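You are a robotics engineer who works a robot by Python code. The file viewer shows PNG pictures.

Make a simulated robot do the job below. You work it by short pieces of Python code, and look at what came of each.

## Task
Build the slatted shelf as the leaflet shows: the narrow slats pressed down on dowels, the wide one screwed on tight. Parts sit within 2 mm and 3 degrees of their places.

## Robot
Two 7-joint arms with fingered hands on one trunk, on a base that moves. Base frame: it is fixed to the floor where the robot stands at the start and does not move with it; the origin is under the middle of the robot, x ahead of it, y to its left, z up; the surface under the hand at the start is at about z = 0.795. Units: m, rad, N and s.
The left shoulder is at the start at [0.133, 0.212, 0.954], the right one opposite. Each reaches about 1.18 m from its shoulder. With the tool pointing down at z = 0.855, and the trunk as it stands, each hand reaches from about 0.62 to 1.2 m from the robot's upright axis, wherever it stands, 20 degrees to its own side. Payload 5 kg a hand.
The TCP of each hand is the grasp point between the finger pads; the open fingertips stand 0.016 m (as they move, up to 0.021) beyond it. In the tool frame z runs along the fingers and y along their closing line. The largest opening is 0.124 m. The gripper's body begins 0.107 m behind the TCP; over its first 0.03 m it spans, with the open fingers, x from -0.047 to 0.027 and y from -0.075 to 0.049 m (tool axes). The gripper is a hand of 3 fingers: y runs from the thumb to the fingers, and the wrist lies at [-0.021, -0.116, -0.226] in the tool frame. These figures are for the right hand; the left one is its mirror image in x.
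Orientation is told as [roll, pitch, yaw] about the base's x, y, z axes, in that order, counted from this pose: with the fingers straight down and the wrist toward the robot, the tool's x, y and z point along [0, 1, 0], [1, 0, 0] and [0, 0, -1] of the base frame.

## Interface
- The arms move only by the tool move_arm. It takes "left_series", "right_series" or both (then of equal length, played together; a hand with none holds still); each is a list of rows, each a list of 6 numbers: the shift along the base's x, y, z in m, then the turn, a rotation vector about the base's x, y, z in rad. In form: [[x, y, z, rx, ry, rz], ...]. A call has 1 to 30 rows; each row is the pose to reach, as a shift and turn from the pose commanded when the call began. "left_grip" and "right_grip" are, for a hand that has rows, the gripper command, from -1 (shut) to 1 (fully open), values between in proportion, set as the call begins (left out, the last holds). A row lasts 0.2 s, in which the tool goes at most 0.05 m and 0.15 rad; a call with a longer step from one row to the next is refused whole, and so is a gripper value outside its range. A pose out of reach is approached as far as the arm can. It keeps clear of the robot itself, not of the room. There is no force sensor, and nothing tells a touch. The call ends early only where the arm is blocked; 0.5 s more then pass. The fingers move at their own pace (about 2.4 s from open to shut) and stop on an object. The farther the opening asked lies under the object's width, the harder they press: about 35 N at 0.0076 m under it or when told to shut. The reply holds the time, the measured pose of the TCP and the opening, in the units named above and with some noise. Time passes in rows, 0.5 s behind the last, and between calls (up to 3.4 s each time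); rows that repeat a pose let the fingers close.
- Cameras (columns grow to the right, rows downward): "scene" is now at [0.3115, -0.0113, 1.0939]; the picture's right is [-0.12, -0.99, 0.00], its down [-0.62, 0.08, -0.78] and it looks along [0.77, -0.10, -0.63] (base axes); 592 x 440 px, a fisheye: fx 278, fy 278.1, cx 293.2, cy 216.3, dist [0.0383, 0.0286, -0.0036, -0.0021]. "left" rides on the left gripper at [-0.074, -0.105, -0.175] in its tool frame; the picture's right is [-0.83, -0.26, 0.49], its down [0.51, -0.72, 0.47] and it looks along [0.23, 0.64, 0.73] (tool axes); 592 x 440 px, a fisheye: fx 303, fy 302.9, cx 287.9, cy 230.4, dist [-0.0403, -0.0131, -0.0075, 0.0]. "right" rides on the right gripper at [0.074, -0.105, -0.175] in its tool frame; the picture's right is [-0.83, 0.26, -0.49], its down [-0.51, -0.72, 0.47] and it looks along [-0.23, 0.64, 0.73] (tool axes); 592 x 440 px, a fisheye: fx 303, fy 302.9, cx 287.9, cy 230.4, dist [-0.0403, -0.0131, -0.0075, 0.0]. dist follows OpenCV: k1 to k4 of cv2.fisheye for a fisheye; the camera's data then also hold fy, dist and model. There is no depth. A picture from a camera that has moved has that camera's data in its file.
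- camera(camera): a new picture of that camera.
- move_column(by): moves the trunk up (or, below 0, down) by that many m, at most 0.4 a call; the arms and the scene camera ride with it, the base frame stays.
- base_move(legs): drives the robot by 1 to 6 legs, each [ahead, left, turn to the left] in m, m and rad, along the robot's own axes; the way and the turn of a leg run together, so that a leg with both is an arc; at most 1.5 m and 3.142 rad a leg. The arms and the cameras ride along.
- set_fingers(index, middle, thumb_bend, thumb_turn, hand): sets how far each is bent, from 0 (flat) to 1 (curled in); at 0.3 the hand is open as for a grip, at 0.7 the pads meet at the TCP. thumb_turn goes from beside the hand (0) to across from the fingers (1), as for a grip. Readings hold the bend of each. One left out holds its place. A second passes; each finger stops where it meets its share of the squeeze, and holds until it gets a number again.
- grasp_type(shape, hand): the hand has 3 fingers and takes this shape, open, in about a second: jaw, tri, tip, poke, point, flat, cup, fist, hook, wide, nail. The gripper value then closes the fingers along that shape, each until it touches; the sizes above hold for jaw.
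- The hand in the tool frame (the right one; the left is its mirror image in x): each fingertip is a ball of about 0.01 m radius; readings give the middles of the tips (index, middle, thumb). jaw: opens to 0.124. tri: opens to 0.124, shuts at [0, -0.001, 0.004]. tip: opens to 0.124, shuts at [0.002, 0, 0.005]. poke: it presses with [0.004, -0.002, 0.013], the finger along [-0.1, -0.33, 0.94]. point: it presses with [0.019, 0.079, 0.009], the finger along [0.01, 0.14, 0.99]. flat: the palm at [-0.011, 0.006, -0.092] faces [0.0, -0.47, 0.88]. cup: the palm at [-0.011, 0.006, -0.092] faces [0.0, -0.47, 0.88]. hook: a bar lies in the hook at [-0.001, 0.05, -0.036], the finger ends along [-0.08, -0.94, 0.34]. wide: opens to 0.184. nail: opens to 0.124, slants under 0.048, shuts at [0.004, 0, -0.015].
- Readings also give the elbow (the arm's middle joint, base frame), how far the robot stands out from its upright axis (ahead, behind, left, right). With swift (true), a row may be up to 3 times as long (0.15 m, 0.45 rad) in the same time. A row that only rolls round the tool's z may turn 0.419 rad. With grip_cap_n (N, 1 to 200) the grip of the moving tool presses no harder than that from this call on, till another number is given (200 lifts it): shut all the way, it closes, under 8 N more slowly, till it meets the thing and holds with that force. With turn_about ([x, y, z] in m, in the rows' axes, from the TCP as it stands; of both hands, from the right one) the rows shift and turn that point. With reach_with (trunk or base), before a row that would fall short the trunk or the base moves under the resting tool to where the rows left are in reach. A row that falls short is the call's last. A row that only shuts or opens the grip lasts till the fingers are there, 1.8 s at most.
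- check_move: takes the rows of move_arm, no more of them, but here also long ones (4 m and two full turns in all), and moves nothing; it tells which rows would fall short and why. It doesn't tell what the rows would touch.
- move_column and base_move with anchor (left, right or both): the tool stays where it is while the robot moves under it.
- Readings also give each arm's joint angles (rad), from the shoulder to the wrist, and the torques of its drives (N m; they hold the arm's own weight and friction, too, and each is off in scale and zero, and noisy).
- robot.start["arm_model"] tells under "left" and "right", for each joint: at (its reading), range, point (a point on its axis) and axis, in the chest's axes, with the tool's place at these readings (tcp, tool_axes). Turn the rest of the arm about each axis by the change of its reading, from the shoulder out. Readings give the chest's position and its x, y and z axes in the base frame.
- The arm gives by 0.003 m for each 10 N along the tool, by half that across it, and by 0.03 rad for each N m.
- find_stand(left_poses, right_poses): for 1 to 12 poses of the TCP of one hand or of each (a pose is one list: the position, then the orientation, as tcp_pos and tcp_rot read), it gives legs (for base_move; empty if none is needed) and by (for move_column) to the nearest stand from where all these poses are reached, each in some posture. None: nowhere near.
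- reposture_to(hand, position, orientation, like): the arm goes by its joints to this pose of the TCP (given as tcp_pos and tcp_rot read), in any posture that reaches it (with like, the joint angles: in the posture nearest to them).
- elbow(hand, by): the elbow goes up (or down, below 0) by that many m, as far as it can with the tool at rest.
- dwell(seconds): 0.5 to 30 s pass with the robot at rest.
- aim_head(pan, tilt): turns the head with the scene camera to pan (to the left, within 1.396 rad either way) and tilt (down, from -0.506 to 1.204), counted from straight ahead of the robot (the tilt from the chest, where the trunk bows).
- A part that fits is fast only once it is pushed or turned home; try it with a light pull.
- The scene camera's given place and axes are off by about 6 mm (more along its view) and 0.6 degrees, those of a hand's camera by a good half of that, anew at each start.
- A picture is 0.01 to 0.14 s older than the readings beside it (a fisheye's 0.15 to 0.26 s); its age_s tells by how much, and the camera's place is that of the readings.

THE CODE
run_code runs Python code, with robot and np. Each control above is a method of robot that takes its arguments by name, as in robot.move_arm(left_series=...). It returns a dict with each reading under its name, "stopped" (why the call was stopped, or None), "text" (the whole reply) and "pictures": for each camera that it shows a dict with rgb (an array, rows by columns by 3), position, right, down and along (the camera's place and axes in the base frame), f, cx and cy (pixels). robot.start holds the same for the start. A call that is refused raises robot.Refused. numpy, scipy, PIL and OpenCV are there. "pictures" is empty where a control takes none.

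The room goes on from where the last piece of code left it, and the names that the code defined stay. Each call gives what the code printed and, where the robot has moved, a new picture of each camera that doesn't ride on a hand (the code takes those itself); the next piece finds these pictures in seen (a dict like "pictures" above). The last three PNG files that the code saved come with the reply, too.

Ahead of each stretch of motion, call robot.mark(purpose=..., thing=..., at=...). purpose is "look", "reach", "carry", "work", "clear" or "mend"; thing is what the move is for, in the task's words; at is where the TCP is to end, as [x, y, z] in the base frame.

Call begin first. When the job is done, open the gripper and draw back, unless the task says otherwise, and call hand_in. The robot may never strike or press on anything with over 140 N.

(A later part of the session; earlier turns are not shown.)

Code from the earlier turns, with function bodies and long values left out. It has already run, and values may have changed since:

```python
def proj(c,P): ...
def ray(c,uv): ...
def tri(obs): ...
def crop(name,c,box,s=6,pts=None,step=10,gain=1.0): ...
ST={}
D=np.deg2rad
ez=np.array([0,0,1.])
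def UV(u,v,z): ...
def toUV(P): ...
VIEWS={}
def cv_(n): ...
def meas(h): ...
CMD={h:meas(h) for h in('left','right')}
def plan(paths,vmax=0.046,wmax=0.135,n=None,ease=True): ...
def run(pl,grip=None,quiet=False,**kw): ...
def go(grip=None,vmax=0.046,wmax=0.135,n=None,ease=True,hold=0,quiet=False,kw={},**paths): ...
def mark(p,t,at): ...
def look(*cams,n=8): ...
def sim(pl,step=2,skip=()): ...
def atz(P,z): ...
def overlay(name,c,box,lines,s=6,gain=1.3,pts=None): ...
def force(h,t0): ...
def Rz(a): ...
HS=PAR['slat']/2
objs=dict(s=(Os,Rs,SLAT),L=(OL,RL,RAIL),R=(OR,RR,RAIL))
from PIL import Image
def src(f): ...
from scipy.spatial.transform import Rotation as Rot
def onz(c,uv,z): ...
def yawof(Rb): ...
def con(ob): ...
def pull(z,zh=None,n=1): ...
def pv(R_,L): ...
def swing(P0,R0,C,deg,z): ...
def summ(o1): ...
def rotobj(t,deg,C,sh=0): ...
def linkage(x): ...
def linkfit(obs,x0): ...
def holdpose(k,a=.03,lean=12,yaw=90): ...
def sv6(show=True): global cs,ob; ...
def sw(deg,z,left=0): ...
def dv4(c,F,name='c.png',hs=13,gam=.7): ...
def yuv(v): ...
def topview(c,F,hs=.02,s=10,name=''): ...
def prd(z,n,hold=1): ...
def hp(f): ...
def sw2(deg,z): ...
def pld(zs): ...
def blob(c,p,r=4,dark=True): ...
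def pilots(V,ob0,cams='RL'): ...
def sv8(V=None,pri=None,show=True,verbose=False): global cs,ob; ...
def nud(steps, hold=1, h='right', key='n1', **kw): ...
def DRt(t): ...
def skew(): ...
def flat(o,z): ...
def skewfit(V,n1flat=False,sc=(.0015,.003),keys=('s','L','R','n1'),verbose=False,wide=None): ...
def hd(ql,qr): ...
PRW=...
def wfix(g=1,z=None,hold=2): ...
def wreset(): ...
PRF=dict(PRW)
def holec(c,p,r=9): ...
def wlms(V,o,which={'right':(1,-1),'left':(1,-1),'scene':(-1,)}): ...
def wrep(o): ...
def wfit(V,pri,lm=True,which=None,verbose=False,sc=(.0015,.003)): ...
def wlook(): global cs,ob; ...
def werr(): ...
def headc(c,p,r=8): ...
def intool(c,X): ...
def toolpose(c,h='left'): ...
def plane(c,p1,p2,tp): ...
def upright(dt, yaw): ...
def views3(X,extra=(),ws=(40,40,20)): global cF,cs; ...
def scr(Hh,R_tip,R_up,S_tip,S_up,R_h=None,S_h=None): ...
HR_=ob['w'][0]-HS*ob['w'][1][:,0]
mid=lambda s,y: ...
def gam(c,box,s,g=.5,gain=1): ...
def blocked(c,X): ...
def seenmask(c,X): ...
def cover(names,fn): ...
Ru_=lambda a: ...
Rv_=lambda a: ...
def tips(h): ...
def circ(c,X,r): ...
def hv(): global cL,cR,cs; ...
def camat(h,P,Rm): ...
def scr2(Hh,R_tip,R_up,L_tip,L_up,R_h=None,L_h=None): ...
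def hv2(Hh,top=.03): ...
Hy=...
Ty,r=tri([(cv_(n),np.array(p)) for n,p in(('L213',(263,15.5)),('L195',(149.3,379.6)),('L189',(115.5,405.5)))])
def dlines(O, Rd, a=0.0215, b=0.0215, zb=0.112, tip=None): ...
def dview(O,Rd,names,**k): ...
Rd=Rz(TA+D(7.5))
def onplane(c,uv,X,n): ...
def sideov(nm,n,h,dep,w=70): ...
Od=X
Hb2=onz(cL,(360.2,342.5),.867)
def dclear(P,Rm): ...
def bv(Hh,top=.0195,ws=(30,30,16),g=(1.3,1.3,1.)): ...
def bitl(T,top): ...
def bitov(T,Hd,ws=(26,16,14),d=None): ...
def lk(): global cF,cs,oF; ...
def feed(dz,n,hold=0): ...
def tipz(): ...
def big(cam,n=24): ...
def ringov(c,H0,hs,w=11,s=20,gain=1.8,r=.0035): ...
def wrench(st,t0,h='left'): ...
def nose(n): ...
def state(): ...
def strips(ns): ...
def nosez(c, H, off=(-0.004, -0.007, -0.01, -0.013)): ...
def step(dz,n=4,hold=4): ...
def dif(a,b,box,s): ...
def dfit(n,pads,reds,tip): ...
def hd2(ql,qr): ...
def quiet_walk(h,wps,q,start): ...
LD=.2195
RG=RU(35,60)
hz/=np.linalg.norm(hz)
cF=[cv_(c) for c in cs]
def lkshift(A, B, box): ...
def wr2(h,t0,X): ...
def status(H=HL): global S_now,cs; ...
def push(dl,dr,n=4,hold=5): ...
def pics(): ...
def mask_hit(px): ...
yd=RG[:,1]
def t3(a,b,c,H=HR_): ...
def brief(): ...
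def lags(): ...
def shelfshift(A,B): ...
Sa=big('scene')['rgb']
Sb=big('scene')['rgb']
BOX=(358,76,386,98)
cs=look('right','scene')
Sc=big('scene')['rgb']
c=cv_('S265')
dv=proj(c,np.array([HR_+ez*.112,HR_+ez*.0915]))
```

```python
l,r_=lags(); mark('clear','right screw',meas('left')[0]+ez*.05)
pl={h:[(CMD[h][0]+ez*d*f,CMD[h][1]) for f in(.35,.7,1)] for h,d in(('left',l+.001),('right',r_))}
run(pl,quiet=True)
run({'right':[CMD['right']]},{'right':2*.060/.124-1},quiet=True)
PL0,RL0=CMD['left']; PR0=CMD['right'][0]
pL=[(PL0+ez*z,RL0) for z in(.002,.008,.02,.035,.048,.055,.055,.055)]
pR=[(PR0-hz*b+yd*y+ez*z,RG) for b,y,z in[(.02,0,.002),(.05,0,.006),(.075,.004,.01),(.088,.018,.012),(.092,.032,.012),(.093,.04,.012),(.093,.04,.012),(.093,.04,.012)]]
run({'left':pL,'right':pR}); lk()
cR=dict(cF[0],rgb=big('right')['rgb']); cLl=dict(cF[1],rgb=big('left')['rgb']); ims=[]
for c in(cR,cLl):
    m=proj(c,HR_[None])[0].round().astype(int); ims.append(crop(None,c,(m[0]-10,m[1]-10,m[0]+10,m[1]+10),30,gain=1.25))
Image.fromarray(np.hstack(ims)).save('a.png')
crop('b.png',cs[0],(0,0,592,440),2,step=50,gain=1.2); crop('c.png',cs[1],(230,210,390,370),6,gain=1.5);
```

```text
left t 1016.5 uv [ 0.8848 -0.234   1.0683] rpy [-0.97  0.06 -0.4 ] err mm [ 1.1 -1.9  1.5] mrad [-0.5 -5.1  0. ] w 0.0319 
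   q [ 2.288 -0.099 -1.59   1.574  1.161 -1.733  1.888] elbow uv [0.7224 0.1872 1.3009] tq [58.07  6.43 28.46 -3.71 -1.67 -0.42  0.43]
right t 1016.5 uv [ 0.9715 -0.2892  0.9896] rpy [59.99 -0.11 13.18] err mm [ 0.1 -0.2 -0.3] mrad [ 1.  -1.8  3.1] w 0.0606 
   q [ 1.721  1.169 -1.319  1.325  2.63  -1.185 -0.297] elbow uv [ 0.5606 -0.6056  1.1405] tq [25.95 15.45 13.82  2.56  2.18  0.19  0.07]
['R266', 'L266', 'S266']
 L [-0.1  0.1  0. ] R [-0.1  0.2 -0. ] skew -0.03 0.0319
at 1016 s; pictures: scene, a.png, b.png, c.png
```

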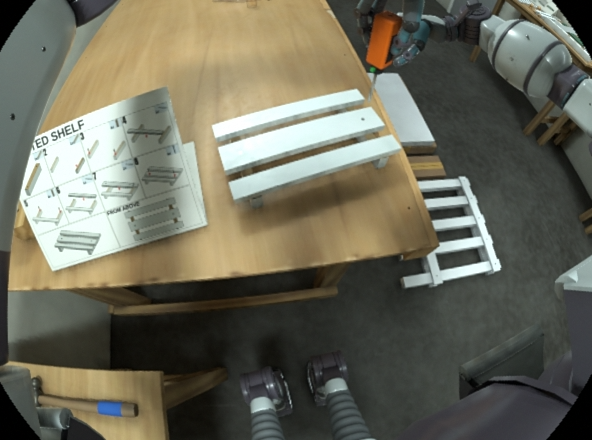

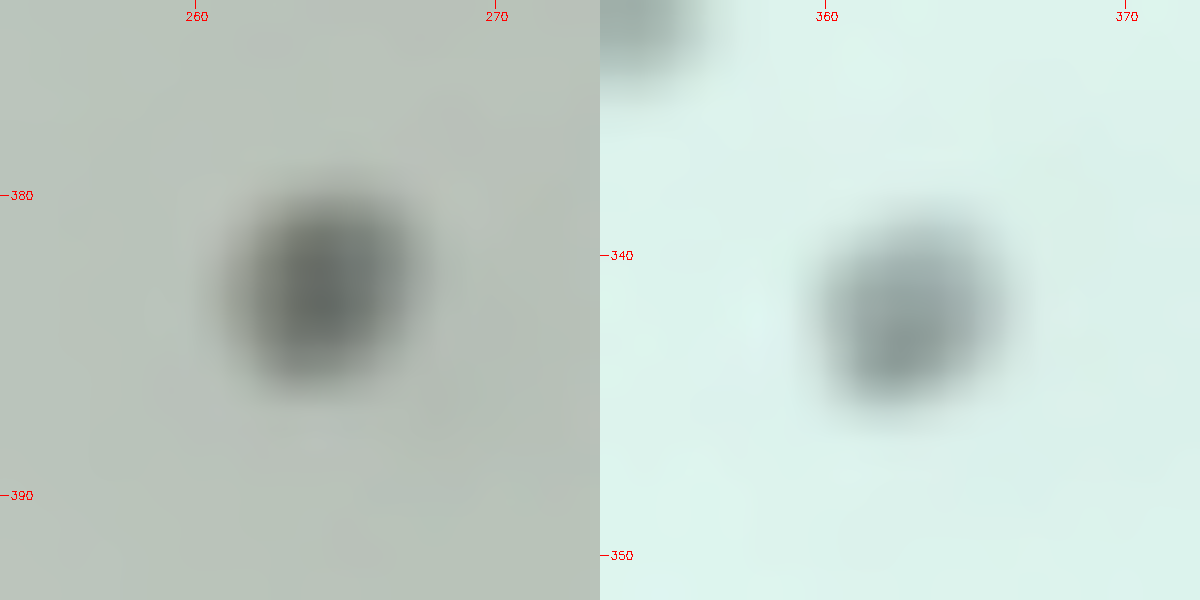

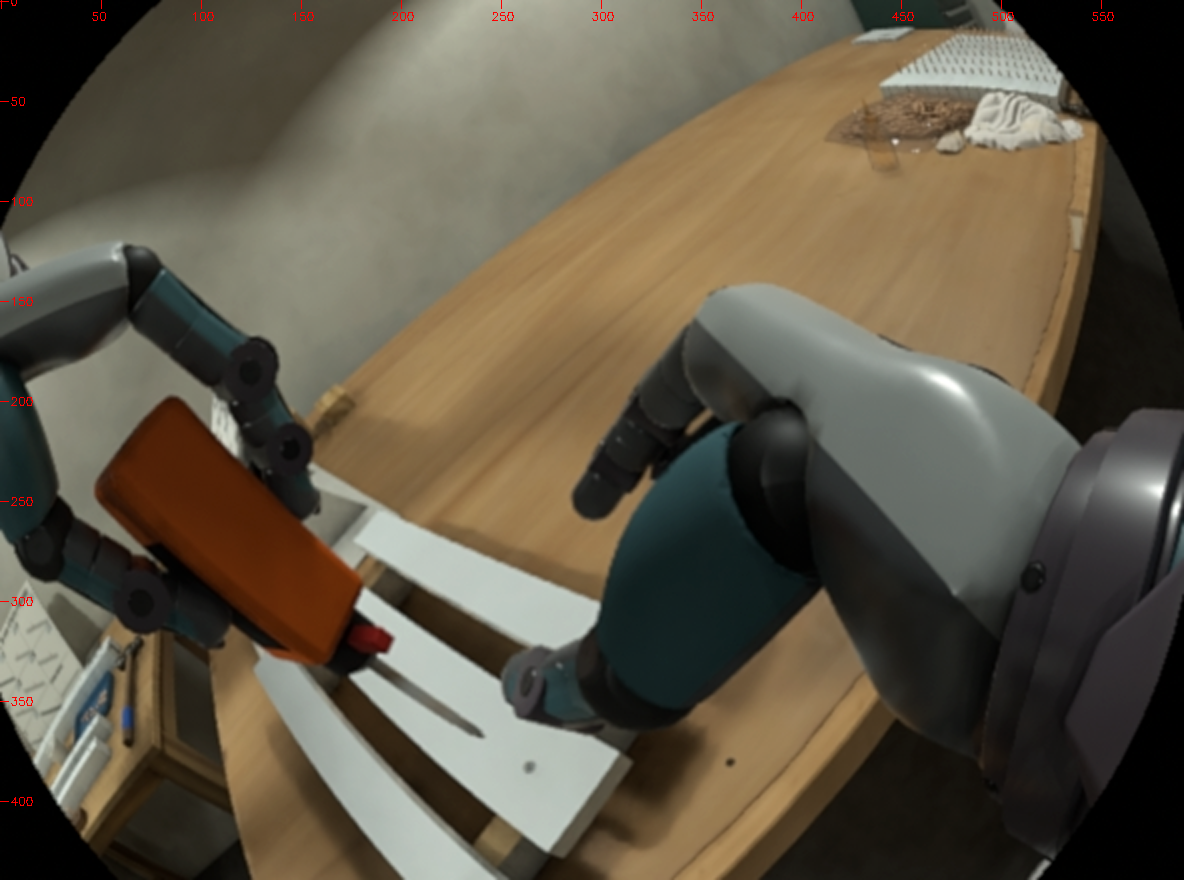

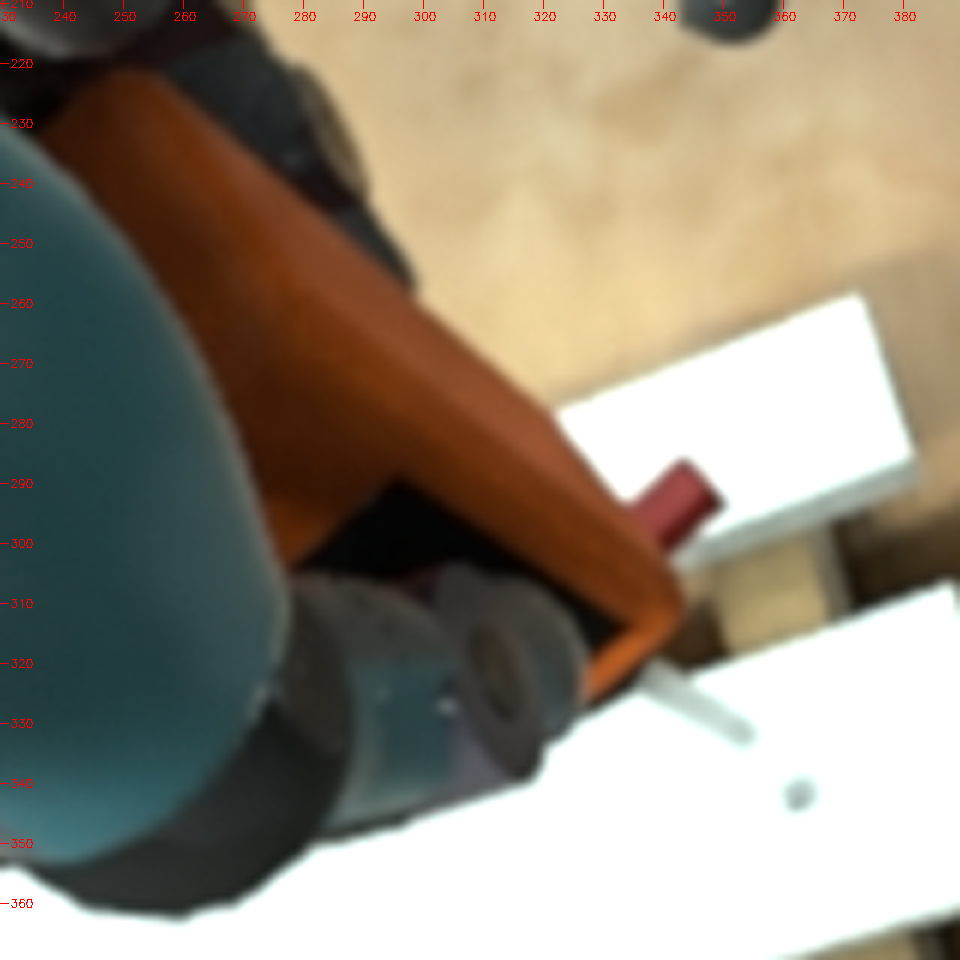

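```python
crop('a.png',cF[0],(170,310,270,395),10,gain=1.3)
T,res=tri([(cF[0],np.array([241.8,368.2])),(cF[1],np.array([354.6,332.6]))]); P,Rm=meas('left'); BT=(T-P)@Rm; print(BT,res)
x=dfit('L266',[(296.5,289),(333.5,313.8)],[(343.6,286),(350,293.3)],(354.6,332.6))
nR=np.cross(ray(cF[0],np.array([241.8,368.2])),ray(cF[0],np.array([187.5,332.0])))
Qd=Rot.from_rotvec(x[3:]).as_matrix(); print('axis by fit',Qd[:,2],'out of the right plane by',np.rad2deg((Rm@Qd[:,2])@nR/np.linalg.norm(nR)))
Od_=P+Rm@(BT-Qd[:,2]*LD); Rd_=Rm@Qd@np.array([[0,1,0],[1,0,0],[0,0,-1]])
overlay('b.png',cF[0],(30,180,280,400),dlines(Od_,Rd_,a=.019,b=.019,zb=.106,tip=LD),s=4,gain=1.6)
overlay('c.png',cF[2],(335,0,455,125),dlines(Od_,Rd_,a=.019,b=.019,zb=.106,tip=LD),s=7,gain=1.2);
```

```text
[-0.0008  0.0004  0.165 ] [array([ 0. , -0.3]), array([0.2, 0.2])]
L266 top [  1.7   0.5 -51.3] rot deg [ -0.4  -0.3 -15.3] res 2.2 tips in driver [[-16.2, 24.8, 56.9], [8.4, 25.9, 55.3], [-3.9, -30.0, 54.1]]
axis by fit [-0.0049  0.0076  1.    ] out of the right plane by 0.08787195683631653
at 1016 s; pictures: a.png, b.png, c.png
```

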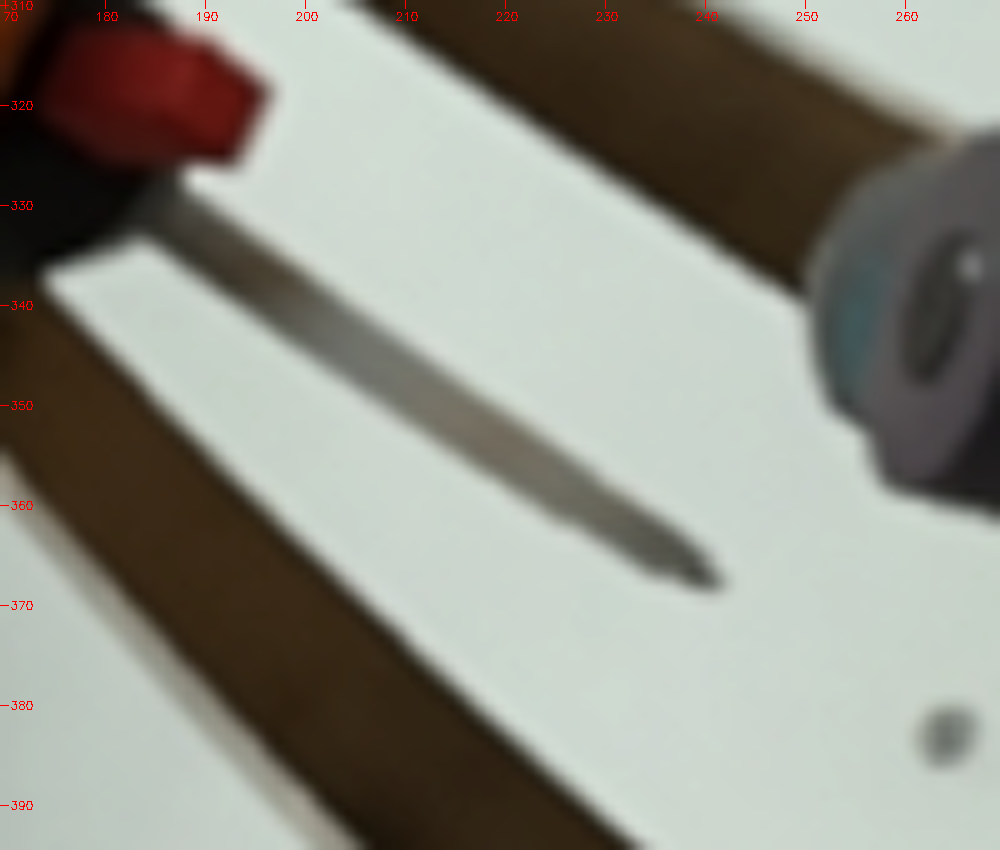

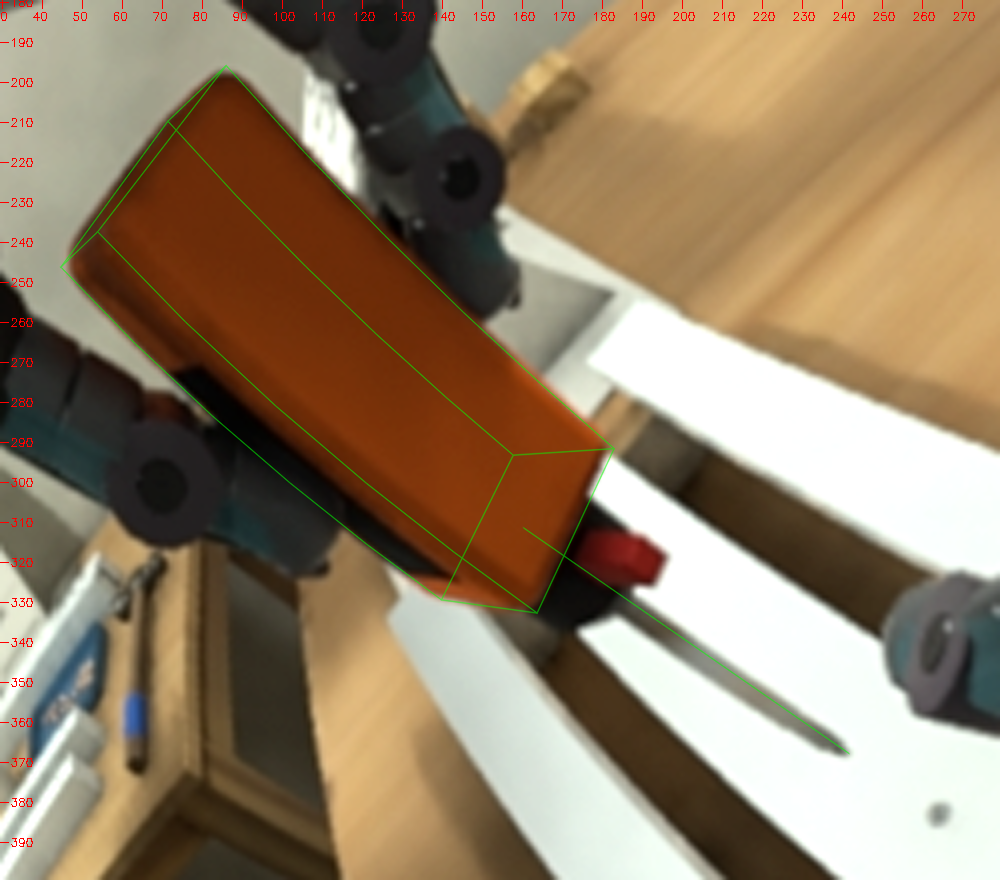

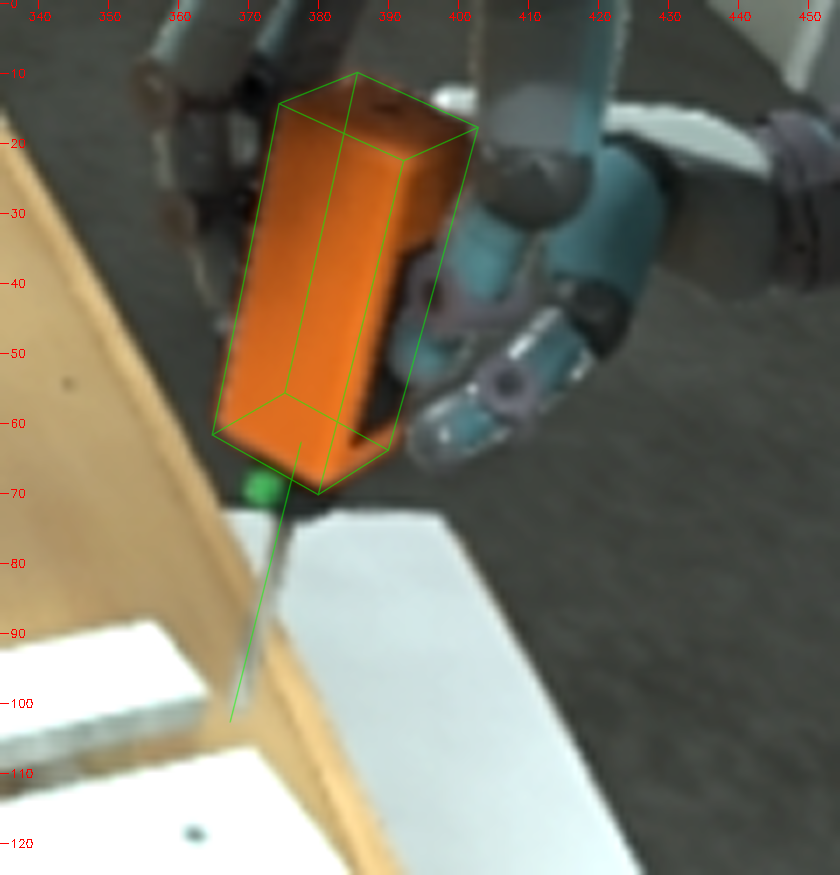

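```python
T,res=tri([(cF[0],np.array([241.8,368.2])),(cF[1],np.array([354.6,332.6])),(cF[2],np.array([368.7,102.3]))]); BT=(T-P)@Rm; print(BT,res)
DTl=np.array([-.010,.004,1.]); RB=upright(DTl,-6.5); PB=Hb2+ez*.008-RB@BT; print(toUV(PB))
wL=[(UV(.83,-.06,1.105),upright(DTl,15)),(UV(.752,.22,1.15),upright(DTl,4)),(UV(.725,.56,1.17),upright(DTl,-4)),(UV(.734,.668,1.13),RB),(PB+ez*.03,RB),(PB,RB)]
pl=plan({'left':wL},vmax=.044); print(len(pl['left']),['%.0f %s'%(dclear(*p)[0]*1e3,dclear(*p)[1][:2]) for p in pl['left']]); sim(pl,3,skip=('orange',))
ok=min(dclear(*p)[0] for p in pl['left'])>.025
if ok:
    mark('carry','electric screwdriver back to its block',PB-ez*.069)
    pl['left']+=[pl['left'][-1]]*3; run(pl)
    cL=cv_(look('left')); P,Rm=meas('left'); crop('a.png',cL,(300,270,400,370),9,gain=1.3,pts=proj(cL,np.array([Hb2,Hy,P+Rm@BT])))
```

```text
[-0.0023 -0.0005  0.1631] [array([-0.6,  0.1]), array([1.1, 0. ]), array([-0.5, -0.2])]
[0.7413 0.6809 1.0381]
26 ['370 le', '334 le', '294 le', '255 le', '217 le', '181 le', '148 le', '119 le', '85 le', '61 le', '58 le', '63 le', '66 le', '67 le', '67 le', '66 le', '64 le', '61 le', '57 le', '52 le', '42 le', '48 le', '60 le', '39 ye', '37 ye', '37 ye']
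left ['266 elb/le', '197 fing/le', '129 fing/le', '129 fing/le', '91 elb/wa', '82 elb/wa', '83 elb/wa', '68 fing/le', '31 fing/ye'] 
  q [ 2.2142  1.6545 -1.5745  1.8051  1.6376 -1.0546 -0.0966] elbow [0.1903 0.6902 1.209 ]
left t 1022.4 uv [0.7395 0.6807 1.0368] rpy [  0.86   0.29 -28.48] err mm [-1.8 -0.2 -1.3] mrad [5.1 0.4 0.4] w 0.0318 
   q [ 2.208  1.656 -1.566  1.81   1.632 -1.059 -0.094] elbow uv [0.1883 0.6887 1.2068] tq [23.88 -6.39 31.13 -0.13  0.52  1.75  0.42]
['L267']
at 1022 s; pictures: scene, a.png
```

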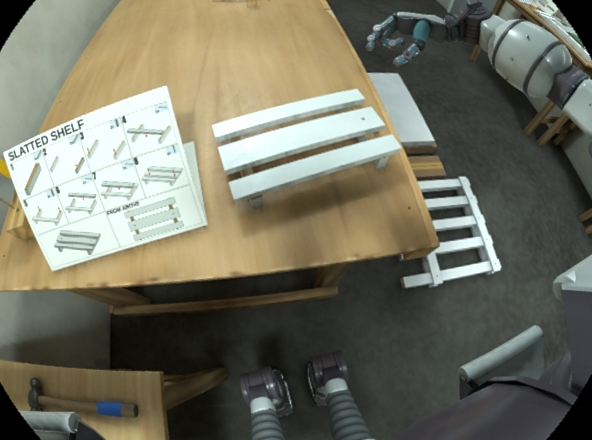

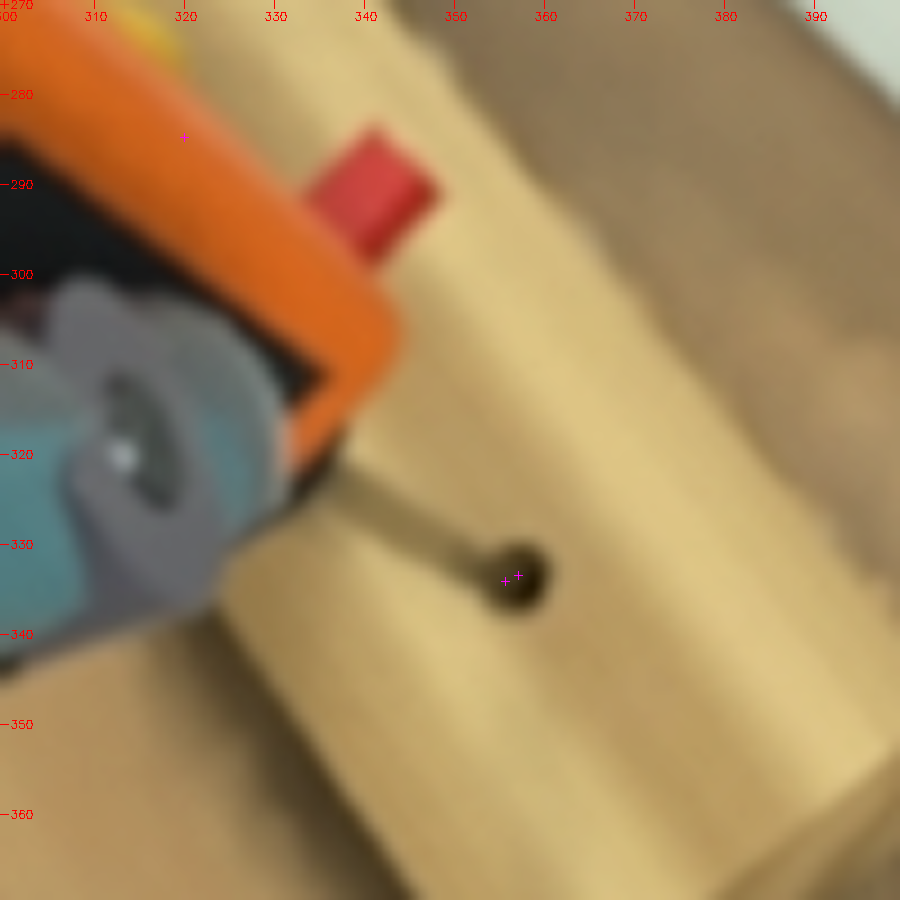

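```python
print(ST['left_fingertips'])
x=dfit('L267',[(301,284.8),(335.8,311.3)],[(341.2,283.6),(348.5,291)],(355,334))
P,Rm=meas('left'); r_=ray(cL,np.array([354.8,333.6])); o_=np.array(cL['position']); T=o_+r_*((P+Rm@BT)[2]-o_[2])/r_[2]
Hn=onz(cL,(356.9,333.7),.867); dl=(Hn-T)*[1,1,0]; print(toUV(Hn),toUV(dl)*1e3,(T-Hn)[2])
P0,R0=CMD['left']; t0L=np.array(ST['left_joint torques'])
run({'left':[(P0+dl*.8-ez*z,R0) for z in(.001,.005,.010,.016,.021,.021)]}); print(force('left',t0L),ST['left_fingertips'])
cL=cv_(look('left')); P,Rm=meas('left'); crop('a.png',cL,(300,270,400,370),9,gain=1.3,pts=proj(cL,np.array([Hb2,Hy])));
```

```text
[[-0.0054, 0.0291, 0.0047], [0.0147, 0.0227, 0.0035], [-0.013, -0.0269, 0.0033]]
L267 top [ -2.4   0.5 -52.3] rot deg [ -0.4   0.4 -23.4] res 2.0 tips in driver [[-14.5, 24.6, 57.1], [6.5, 26.7, 56.0], [0.9, -29.8, 55.3]]
[0.7399 0.6807 0.867 ] [ 0.6013 -0.8671 -0.    ] 0.006717883722763607
left t 1023.9 uv [0.7422 0.6812 1.0192] rpy [  0.86   0.29 -28.48] err mm [0.4 1.  2.1] mrad [5.1 0.4 0.4] w 0.0322 
   q [ 2.18   1.658 -1.58   1.812  1.625 -1.018 -0.096] elbow uv [0.1896 0.6887 1.2055] tq [23.95 -5.55 30.65 -0.67  0.58  1.91  0.36]
[-0.2 -0.5  0.1] [[-0.0054, 0.0291, 0.0047], [0.0147, 0.0227, 0.0035], [-0.0119, -0.0268, 0.0028]]
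['L268']
at 1024 s; pictures: scene, a.png
```

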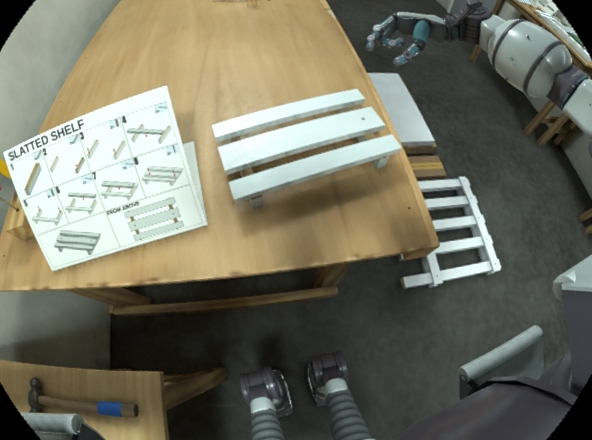

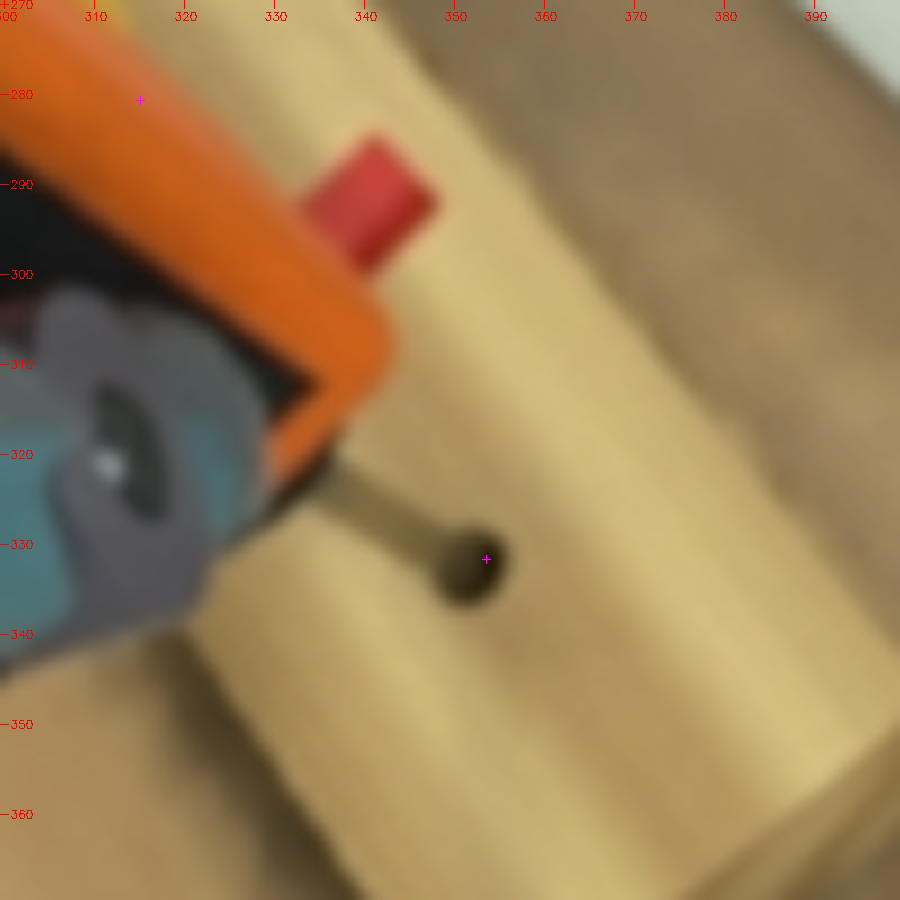

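```python
P0,R0=CMD['left']; R1=Rz(D(-6))@R0; ax_=P0+R0@BT; P1=atz(ax_-R1@BT,.9652)
go(left=[(P1,R1)],vmax=.014,hold=1); print(force('left',t0L),ST['left_fingertips'])
cL=cv_(look('left')); crop('a.png',cL,(220,190,420,390),5,gain=1.3,pts=proj(cL,np.array([Hb2,Hy,Ty])));
```

```text
left t 1025.9 uv [0.7415 0.6812 0.9645] rpy [  0.46   0.46 -34.43] err mm [-0.3  1.1 -0.7] mrad [-1.1  4.3  1.1] w 0.0326 
   q [ 2.107  1.648 -1.625  1.777  1.71  -0.918 -0.265] elbow uv [0.1927 0.6907 1.2051] tq [25.96 -3.85 32.76  0.83  1.02  2.32  0.47]
[ 1.4  0.6 -5.1] [[-0.007, 0.0282, 0.0043], [0.0145, 0.0242, 0.0028], [-0.0092, -0.0271, 0.0026]]
['L269']
at 1026 s; pictures: scene, a.png
```

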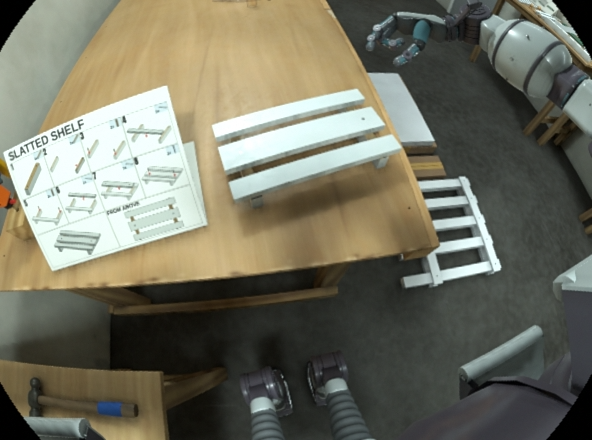

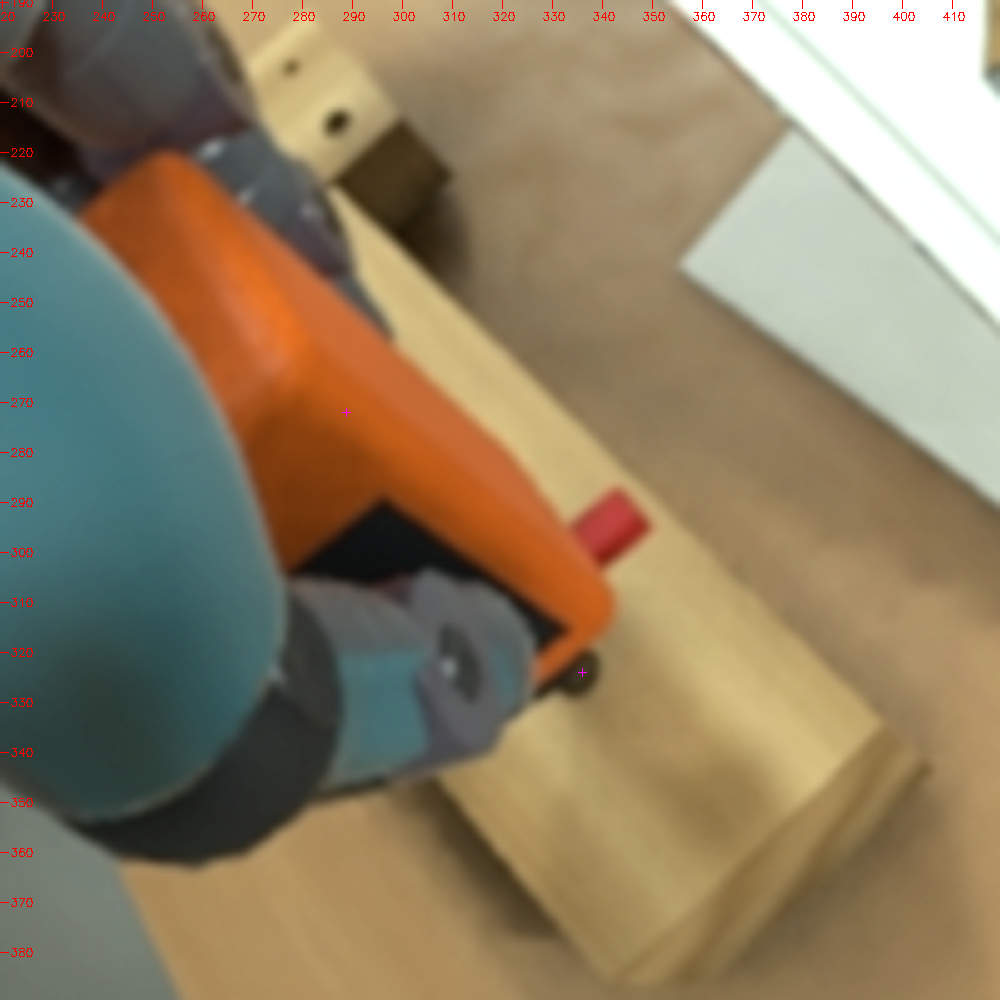

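```python
P0,R0=CMD['left']; mark('clear','electric screwdriver',P0+ez*.13)
run({'left':[(P0,R0)]},{'left':2*.050/.124-1},quiet=True); print(ST['left_width'],ST['left_fingertips'])
run({'left':[(P0+ez*z,R0) for z in(.006,.018,.036,.058,.082,.104,.12,.128,.13,.13)]})
cL=cv_(look('left')); overlay('a.png',cL,(230,210,420,410),dlines(Od,Rd,a=.019,b=.019,zb=.106),s=5,pts=np.array([Hb2,Hy,Ty,Od]))
crop('b.png',cL,(0,0,592,440),2,step=50,gain=1.2);
```

```text
0.0503 [[-0.0096, 0.0341, 0.0053], [0.015, 0.0344, 0.0059], [0.0004, -0.0354, 0.0028]]
left t 1029.9 uv [0.7408 0.6832 1.096 ] rpy [  0.52   0.17 -34.49] err mm [-1.   3.1  0.8] mrad [-1.2 -0.8  0.1] w 0.0503 
   q [ 2.173  1.621 -1.412  1.744  1.738 -1.183 -0.225] elbow uv [0.2055 0.6916 1.2153] tq [23.55 -4.87 27.48 -0.36  0.5   1.28  0.37]
['L270']
at 1030 s; pictures: scene, a.png, b.png
```

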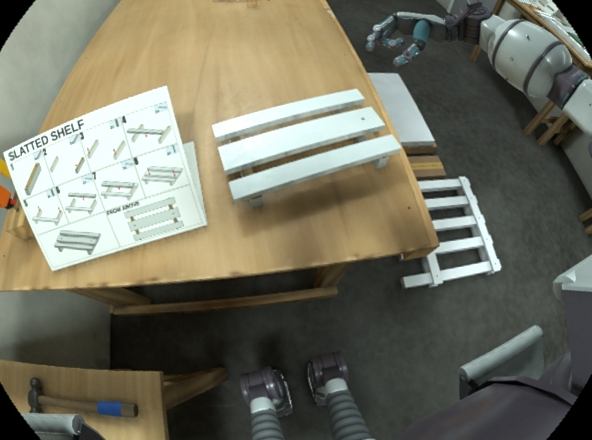

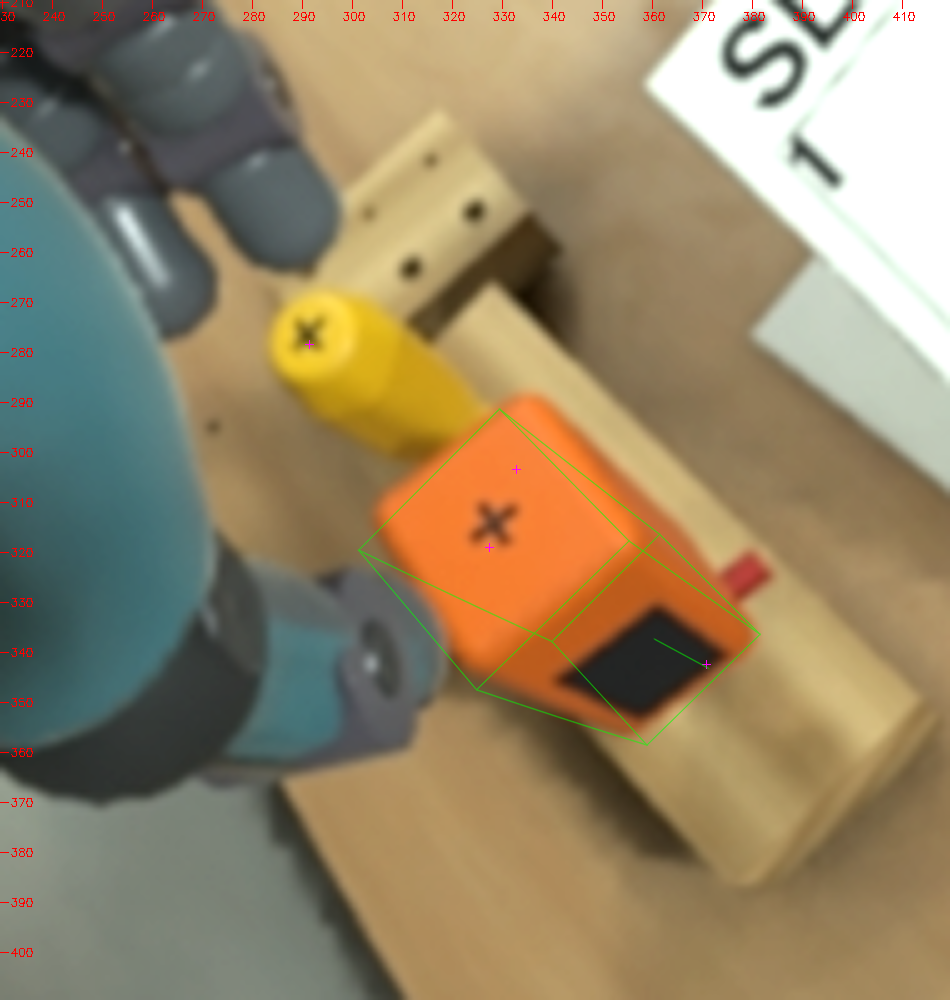

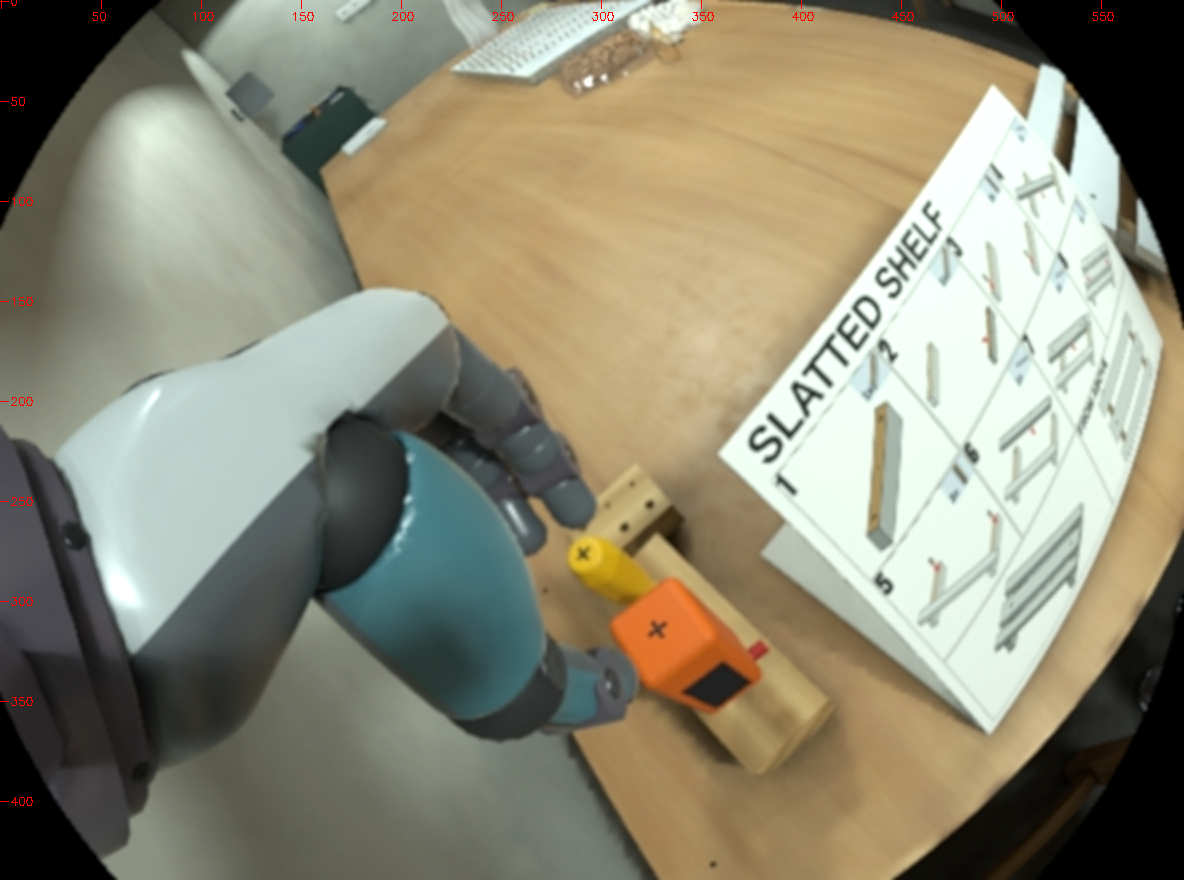

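```python
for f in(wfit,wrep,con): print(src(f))
print({k:v for k,v in PRF.items()},PRW)
V=look('right','scene')
crop('a.png',dict(V[1],rgb=big('scene')['rgb']),(200,75,410,220),6,gain=1.0)
crop('b.png',V[0],(100,220,400,440),4,gain=1.3)
crop('c.png',VIEWS['S0'] if False else V[1],(0,80,215,275),5,gain=.95);
```

```text
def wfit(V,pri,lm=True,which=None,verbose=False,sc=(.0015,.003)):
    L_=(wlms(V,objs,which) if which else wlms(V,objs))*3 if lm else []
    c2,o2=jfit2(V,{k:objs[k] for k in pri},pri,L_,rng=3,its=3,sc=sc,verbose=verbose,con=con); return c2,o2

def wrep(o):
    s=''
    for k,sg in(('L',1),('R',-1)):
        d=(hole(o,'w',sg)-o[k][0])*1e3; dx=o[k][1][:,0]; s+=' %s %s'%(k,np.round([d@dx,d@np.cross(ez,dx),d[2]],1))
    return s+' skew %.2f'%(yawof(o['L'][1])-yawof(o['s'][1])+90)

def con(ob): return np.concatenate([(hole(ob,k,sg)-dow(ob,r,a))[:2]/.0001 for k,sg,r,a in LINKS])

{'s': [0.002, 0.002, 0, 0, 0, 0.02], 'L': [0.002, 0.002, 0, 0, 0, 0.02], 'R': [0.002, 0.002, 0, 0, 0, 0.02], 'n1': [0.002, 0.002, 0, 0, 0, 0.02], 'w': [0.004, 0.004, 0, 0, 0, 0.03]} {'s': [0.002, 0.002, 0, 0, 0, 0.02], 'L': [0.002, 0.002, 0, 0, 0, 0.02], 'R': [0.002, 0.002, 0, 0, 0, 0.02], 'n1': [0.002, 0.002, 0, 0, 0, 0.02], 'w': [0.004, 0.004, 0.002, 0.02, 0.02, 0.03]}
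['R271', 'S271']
at 1030 s; pictures: a.png, b.png, c.png
```

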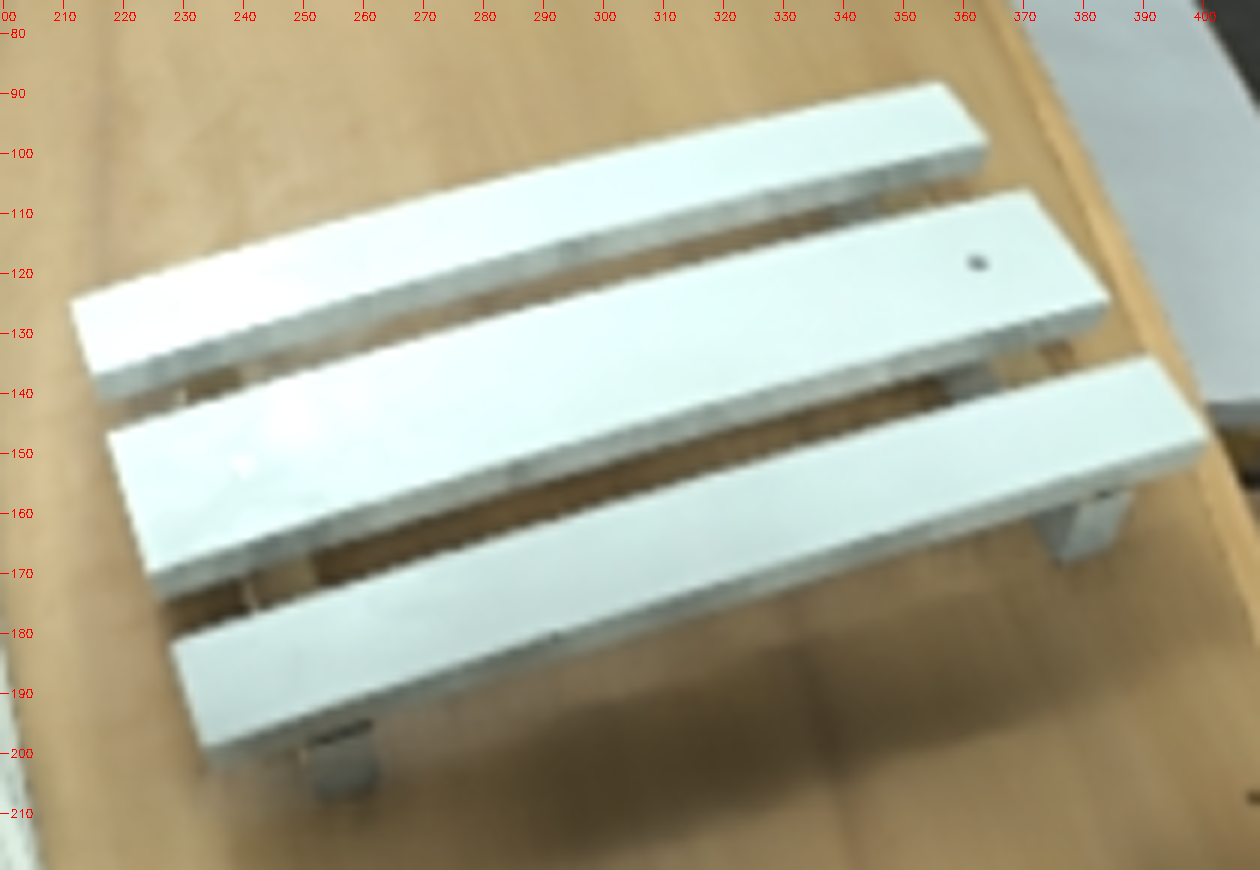

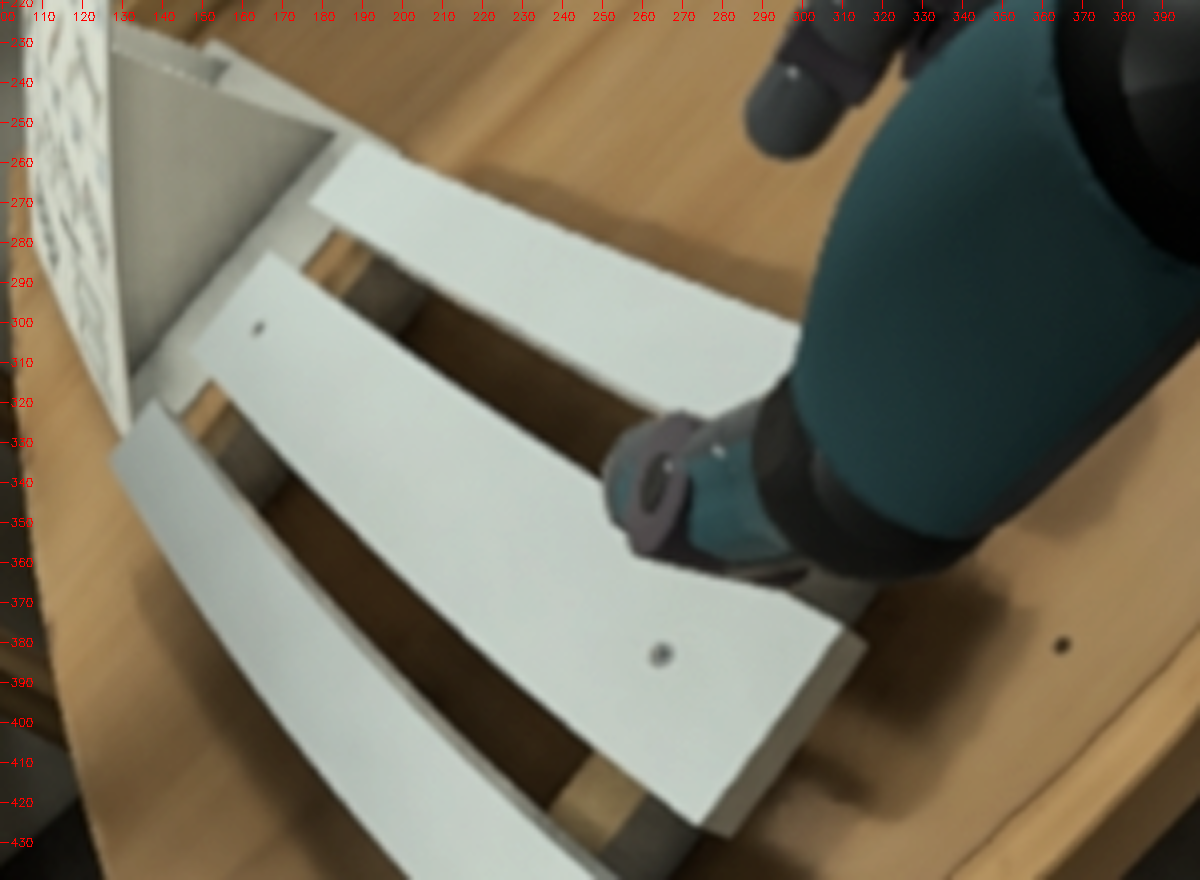

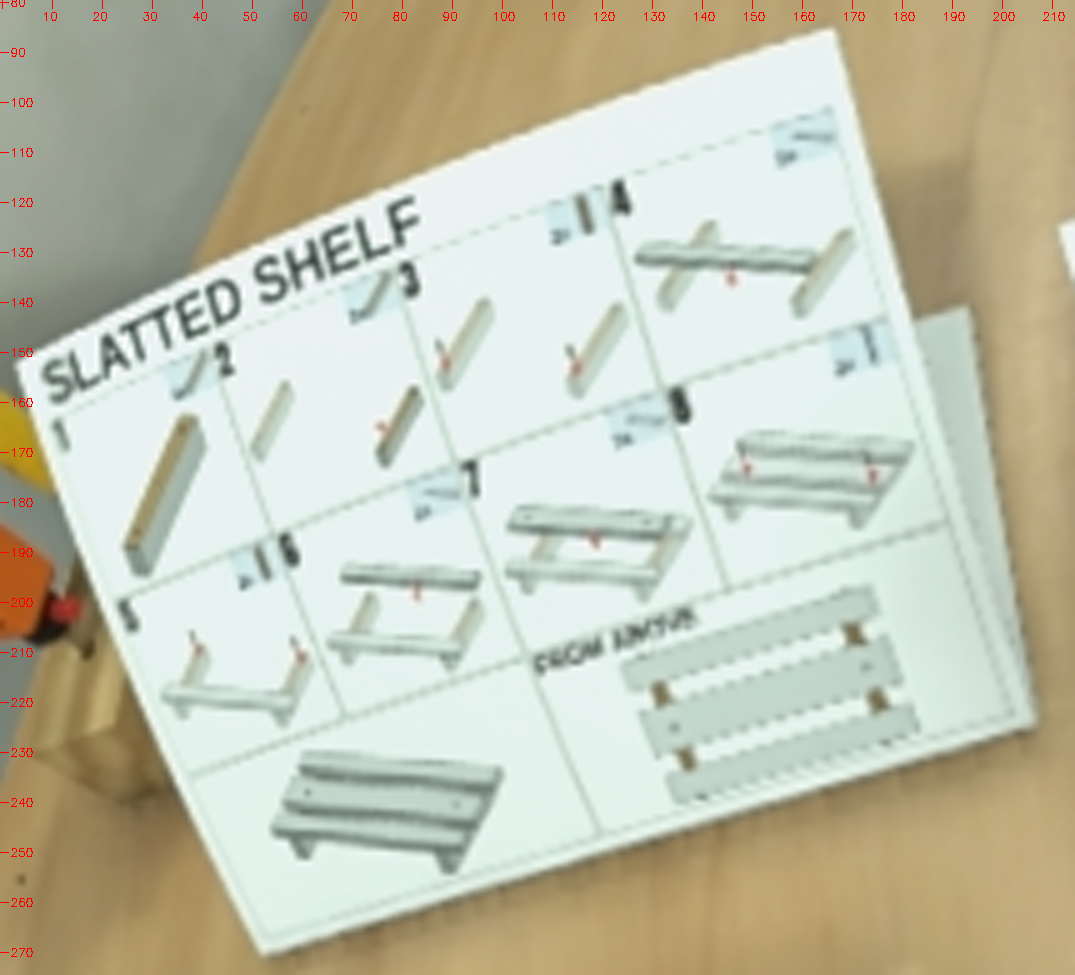

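```python
PRZ={k:list(v) for k,v in PRF.items()}
for k in('s','n1','w'): PRZ[k][2:5]=[.003,.03,.03]
def zrep(o):
    return ' '.join('%s z(L,R) %s'%(k,np.round([(o[k][0]+o[k][1][:,0]*sg*HS)[2]*1e3-852.9 for sg in(1,-1)],1)) for k in('n1','w','s'))
for names in(['R258','L258','S258','R249','L249','S249'],['R266','L266','S266','R271','S271'],['R250','L250','S250','L252','R261','L261','S271']):
    V=[VIEWS[n] for n in names]
    c2,o2=jfit2(V,{k:objs[k] for k in PRZ},PRZ,[],rng=3,its=3,sc=(.0015,.003),verbose=False,con=con); print(wrep(o2),'|',zrep(o2))
    print('   yaws',{k:round(float(yawof(o2[k][1])),2) for k in o2},'centre',np.round(toUV(o2['w'][0]),4))
S=big('scene',32)
Image.fromarray(np.hstack([crop(None,S,(240,180,275,215),18,gain=1.3),crop(None,S,(362,140,397,175),18,gain=1.3)])).save('a.png')
```

```text
L [-0.   0.3 -0.1] R [-0.4  0.3  0.4] skew 39.36 | n1 z(L,R) [-0.3  0.4] w z(L,R) [-0.   0.4] s z(L,R) [-0.1  0.2]
   yaws {'s': 63.65, 'L': 13.01, 'R': 13.01, 'n1': 63.7, 'w': 63.63} centre [ 0.847  -0.0847  0.8531]
 L [-0.2  0.   0.5] R [0.  0.1 0.4] skew 39.29 | n1 z(L,R) [0.1 0.5] w z(L,R) [0.5 0.5] s z(L,R) [0.3 0.4]
   yaws {'s': 63.59, 'L': 12.88, 'R': 12.88, 'n1': 63.6, 'w': 63.59} centre [ 0.8474 -0.0842  0.8534]
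 L [-0.2  0.2 -0.1] R [-0.4  0.2  0.4] skew 39.41 | n1 z(L,R) [-0.6  0.3] w z(L,R) [-0.1  0.5] s z(L,R) [-0.4  0.1]
   yaws {'s': 63.68, 'L': 13.09, 'R': 13.08, 'n1': 63.74, 'w': 63.67} centre [ 0.847  -0.0846  0.8531]
at 1030 s; pictures: a.png
```

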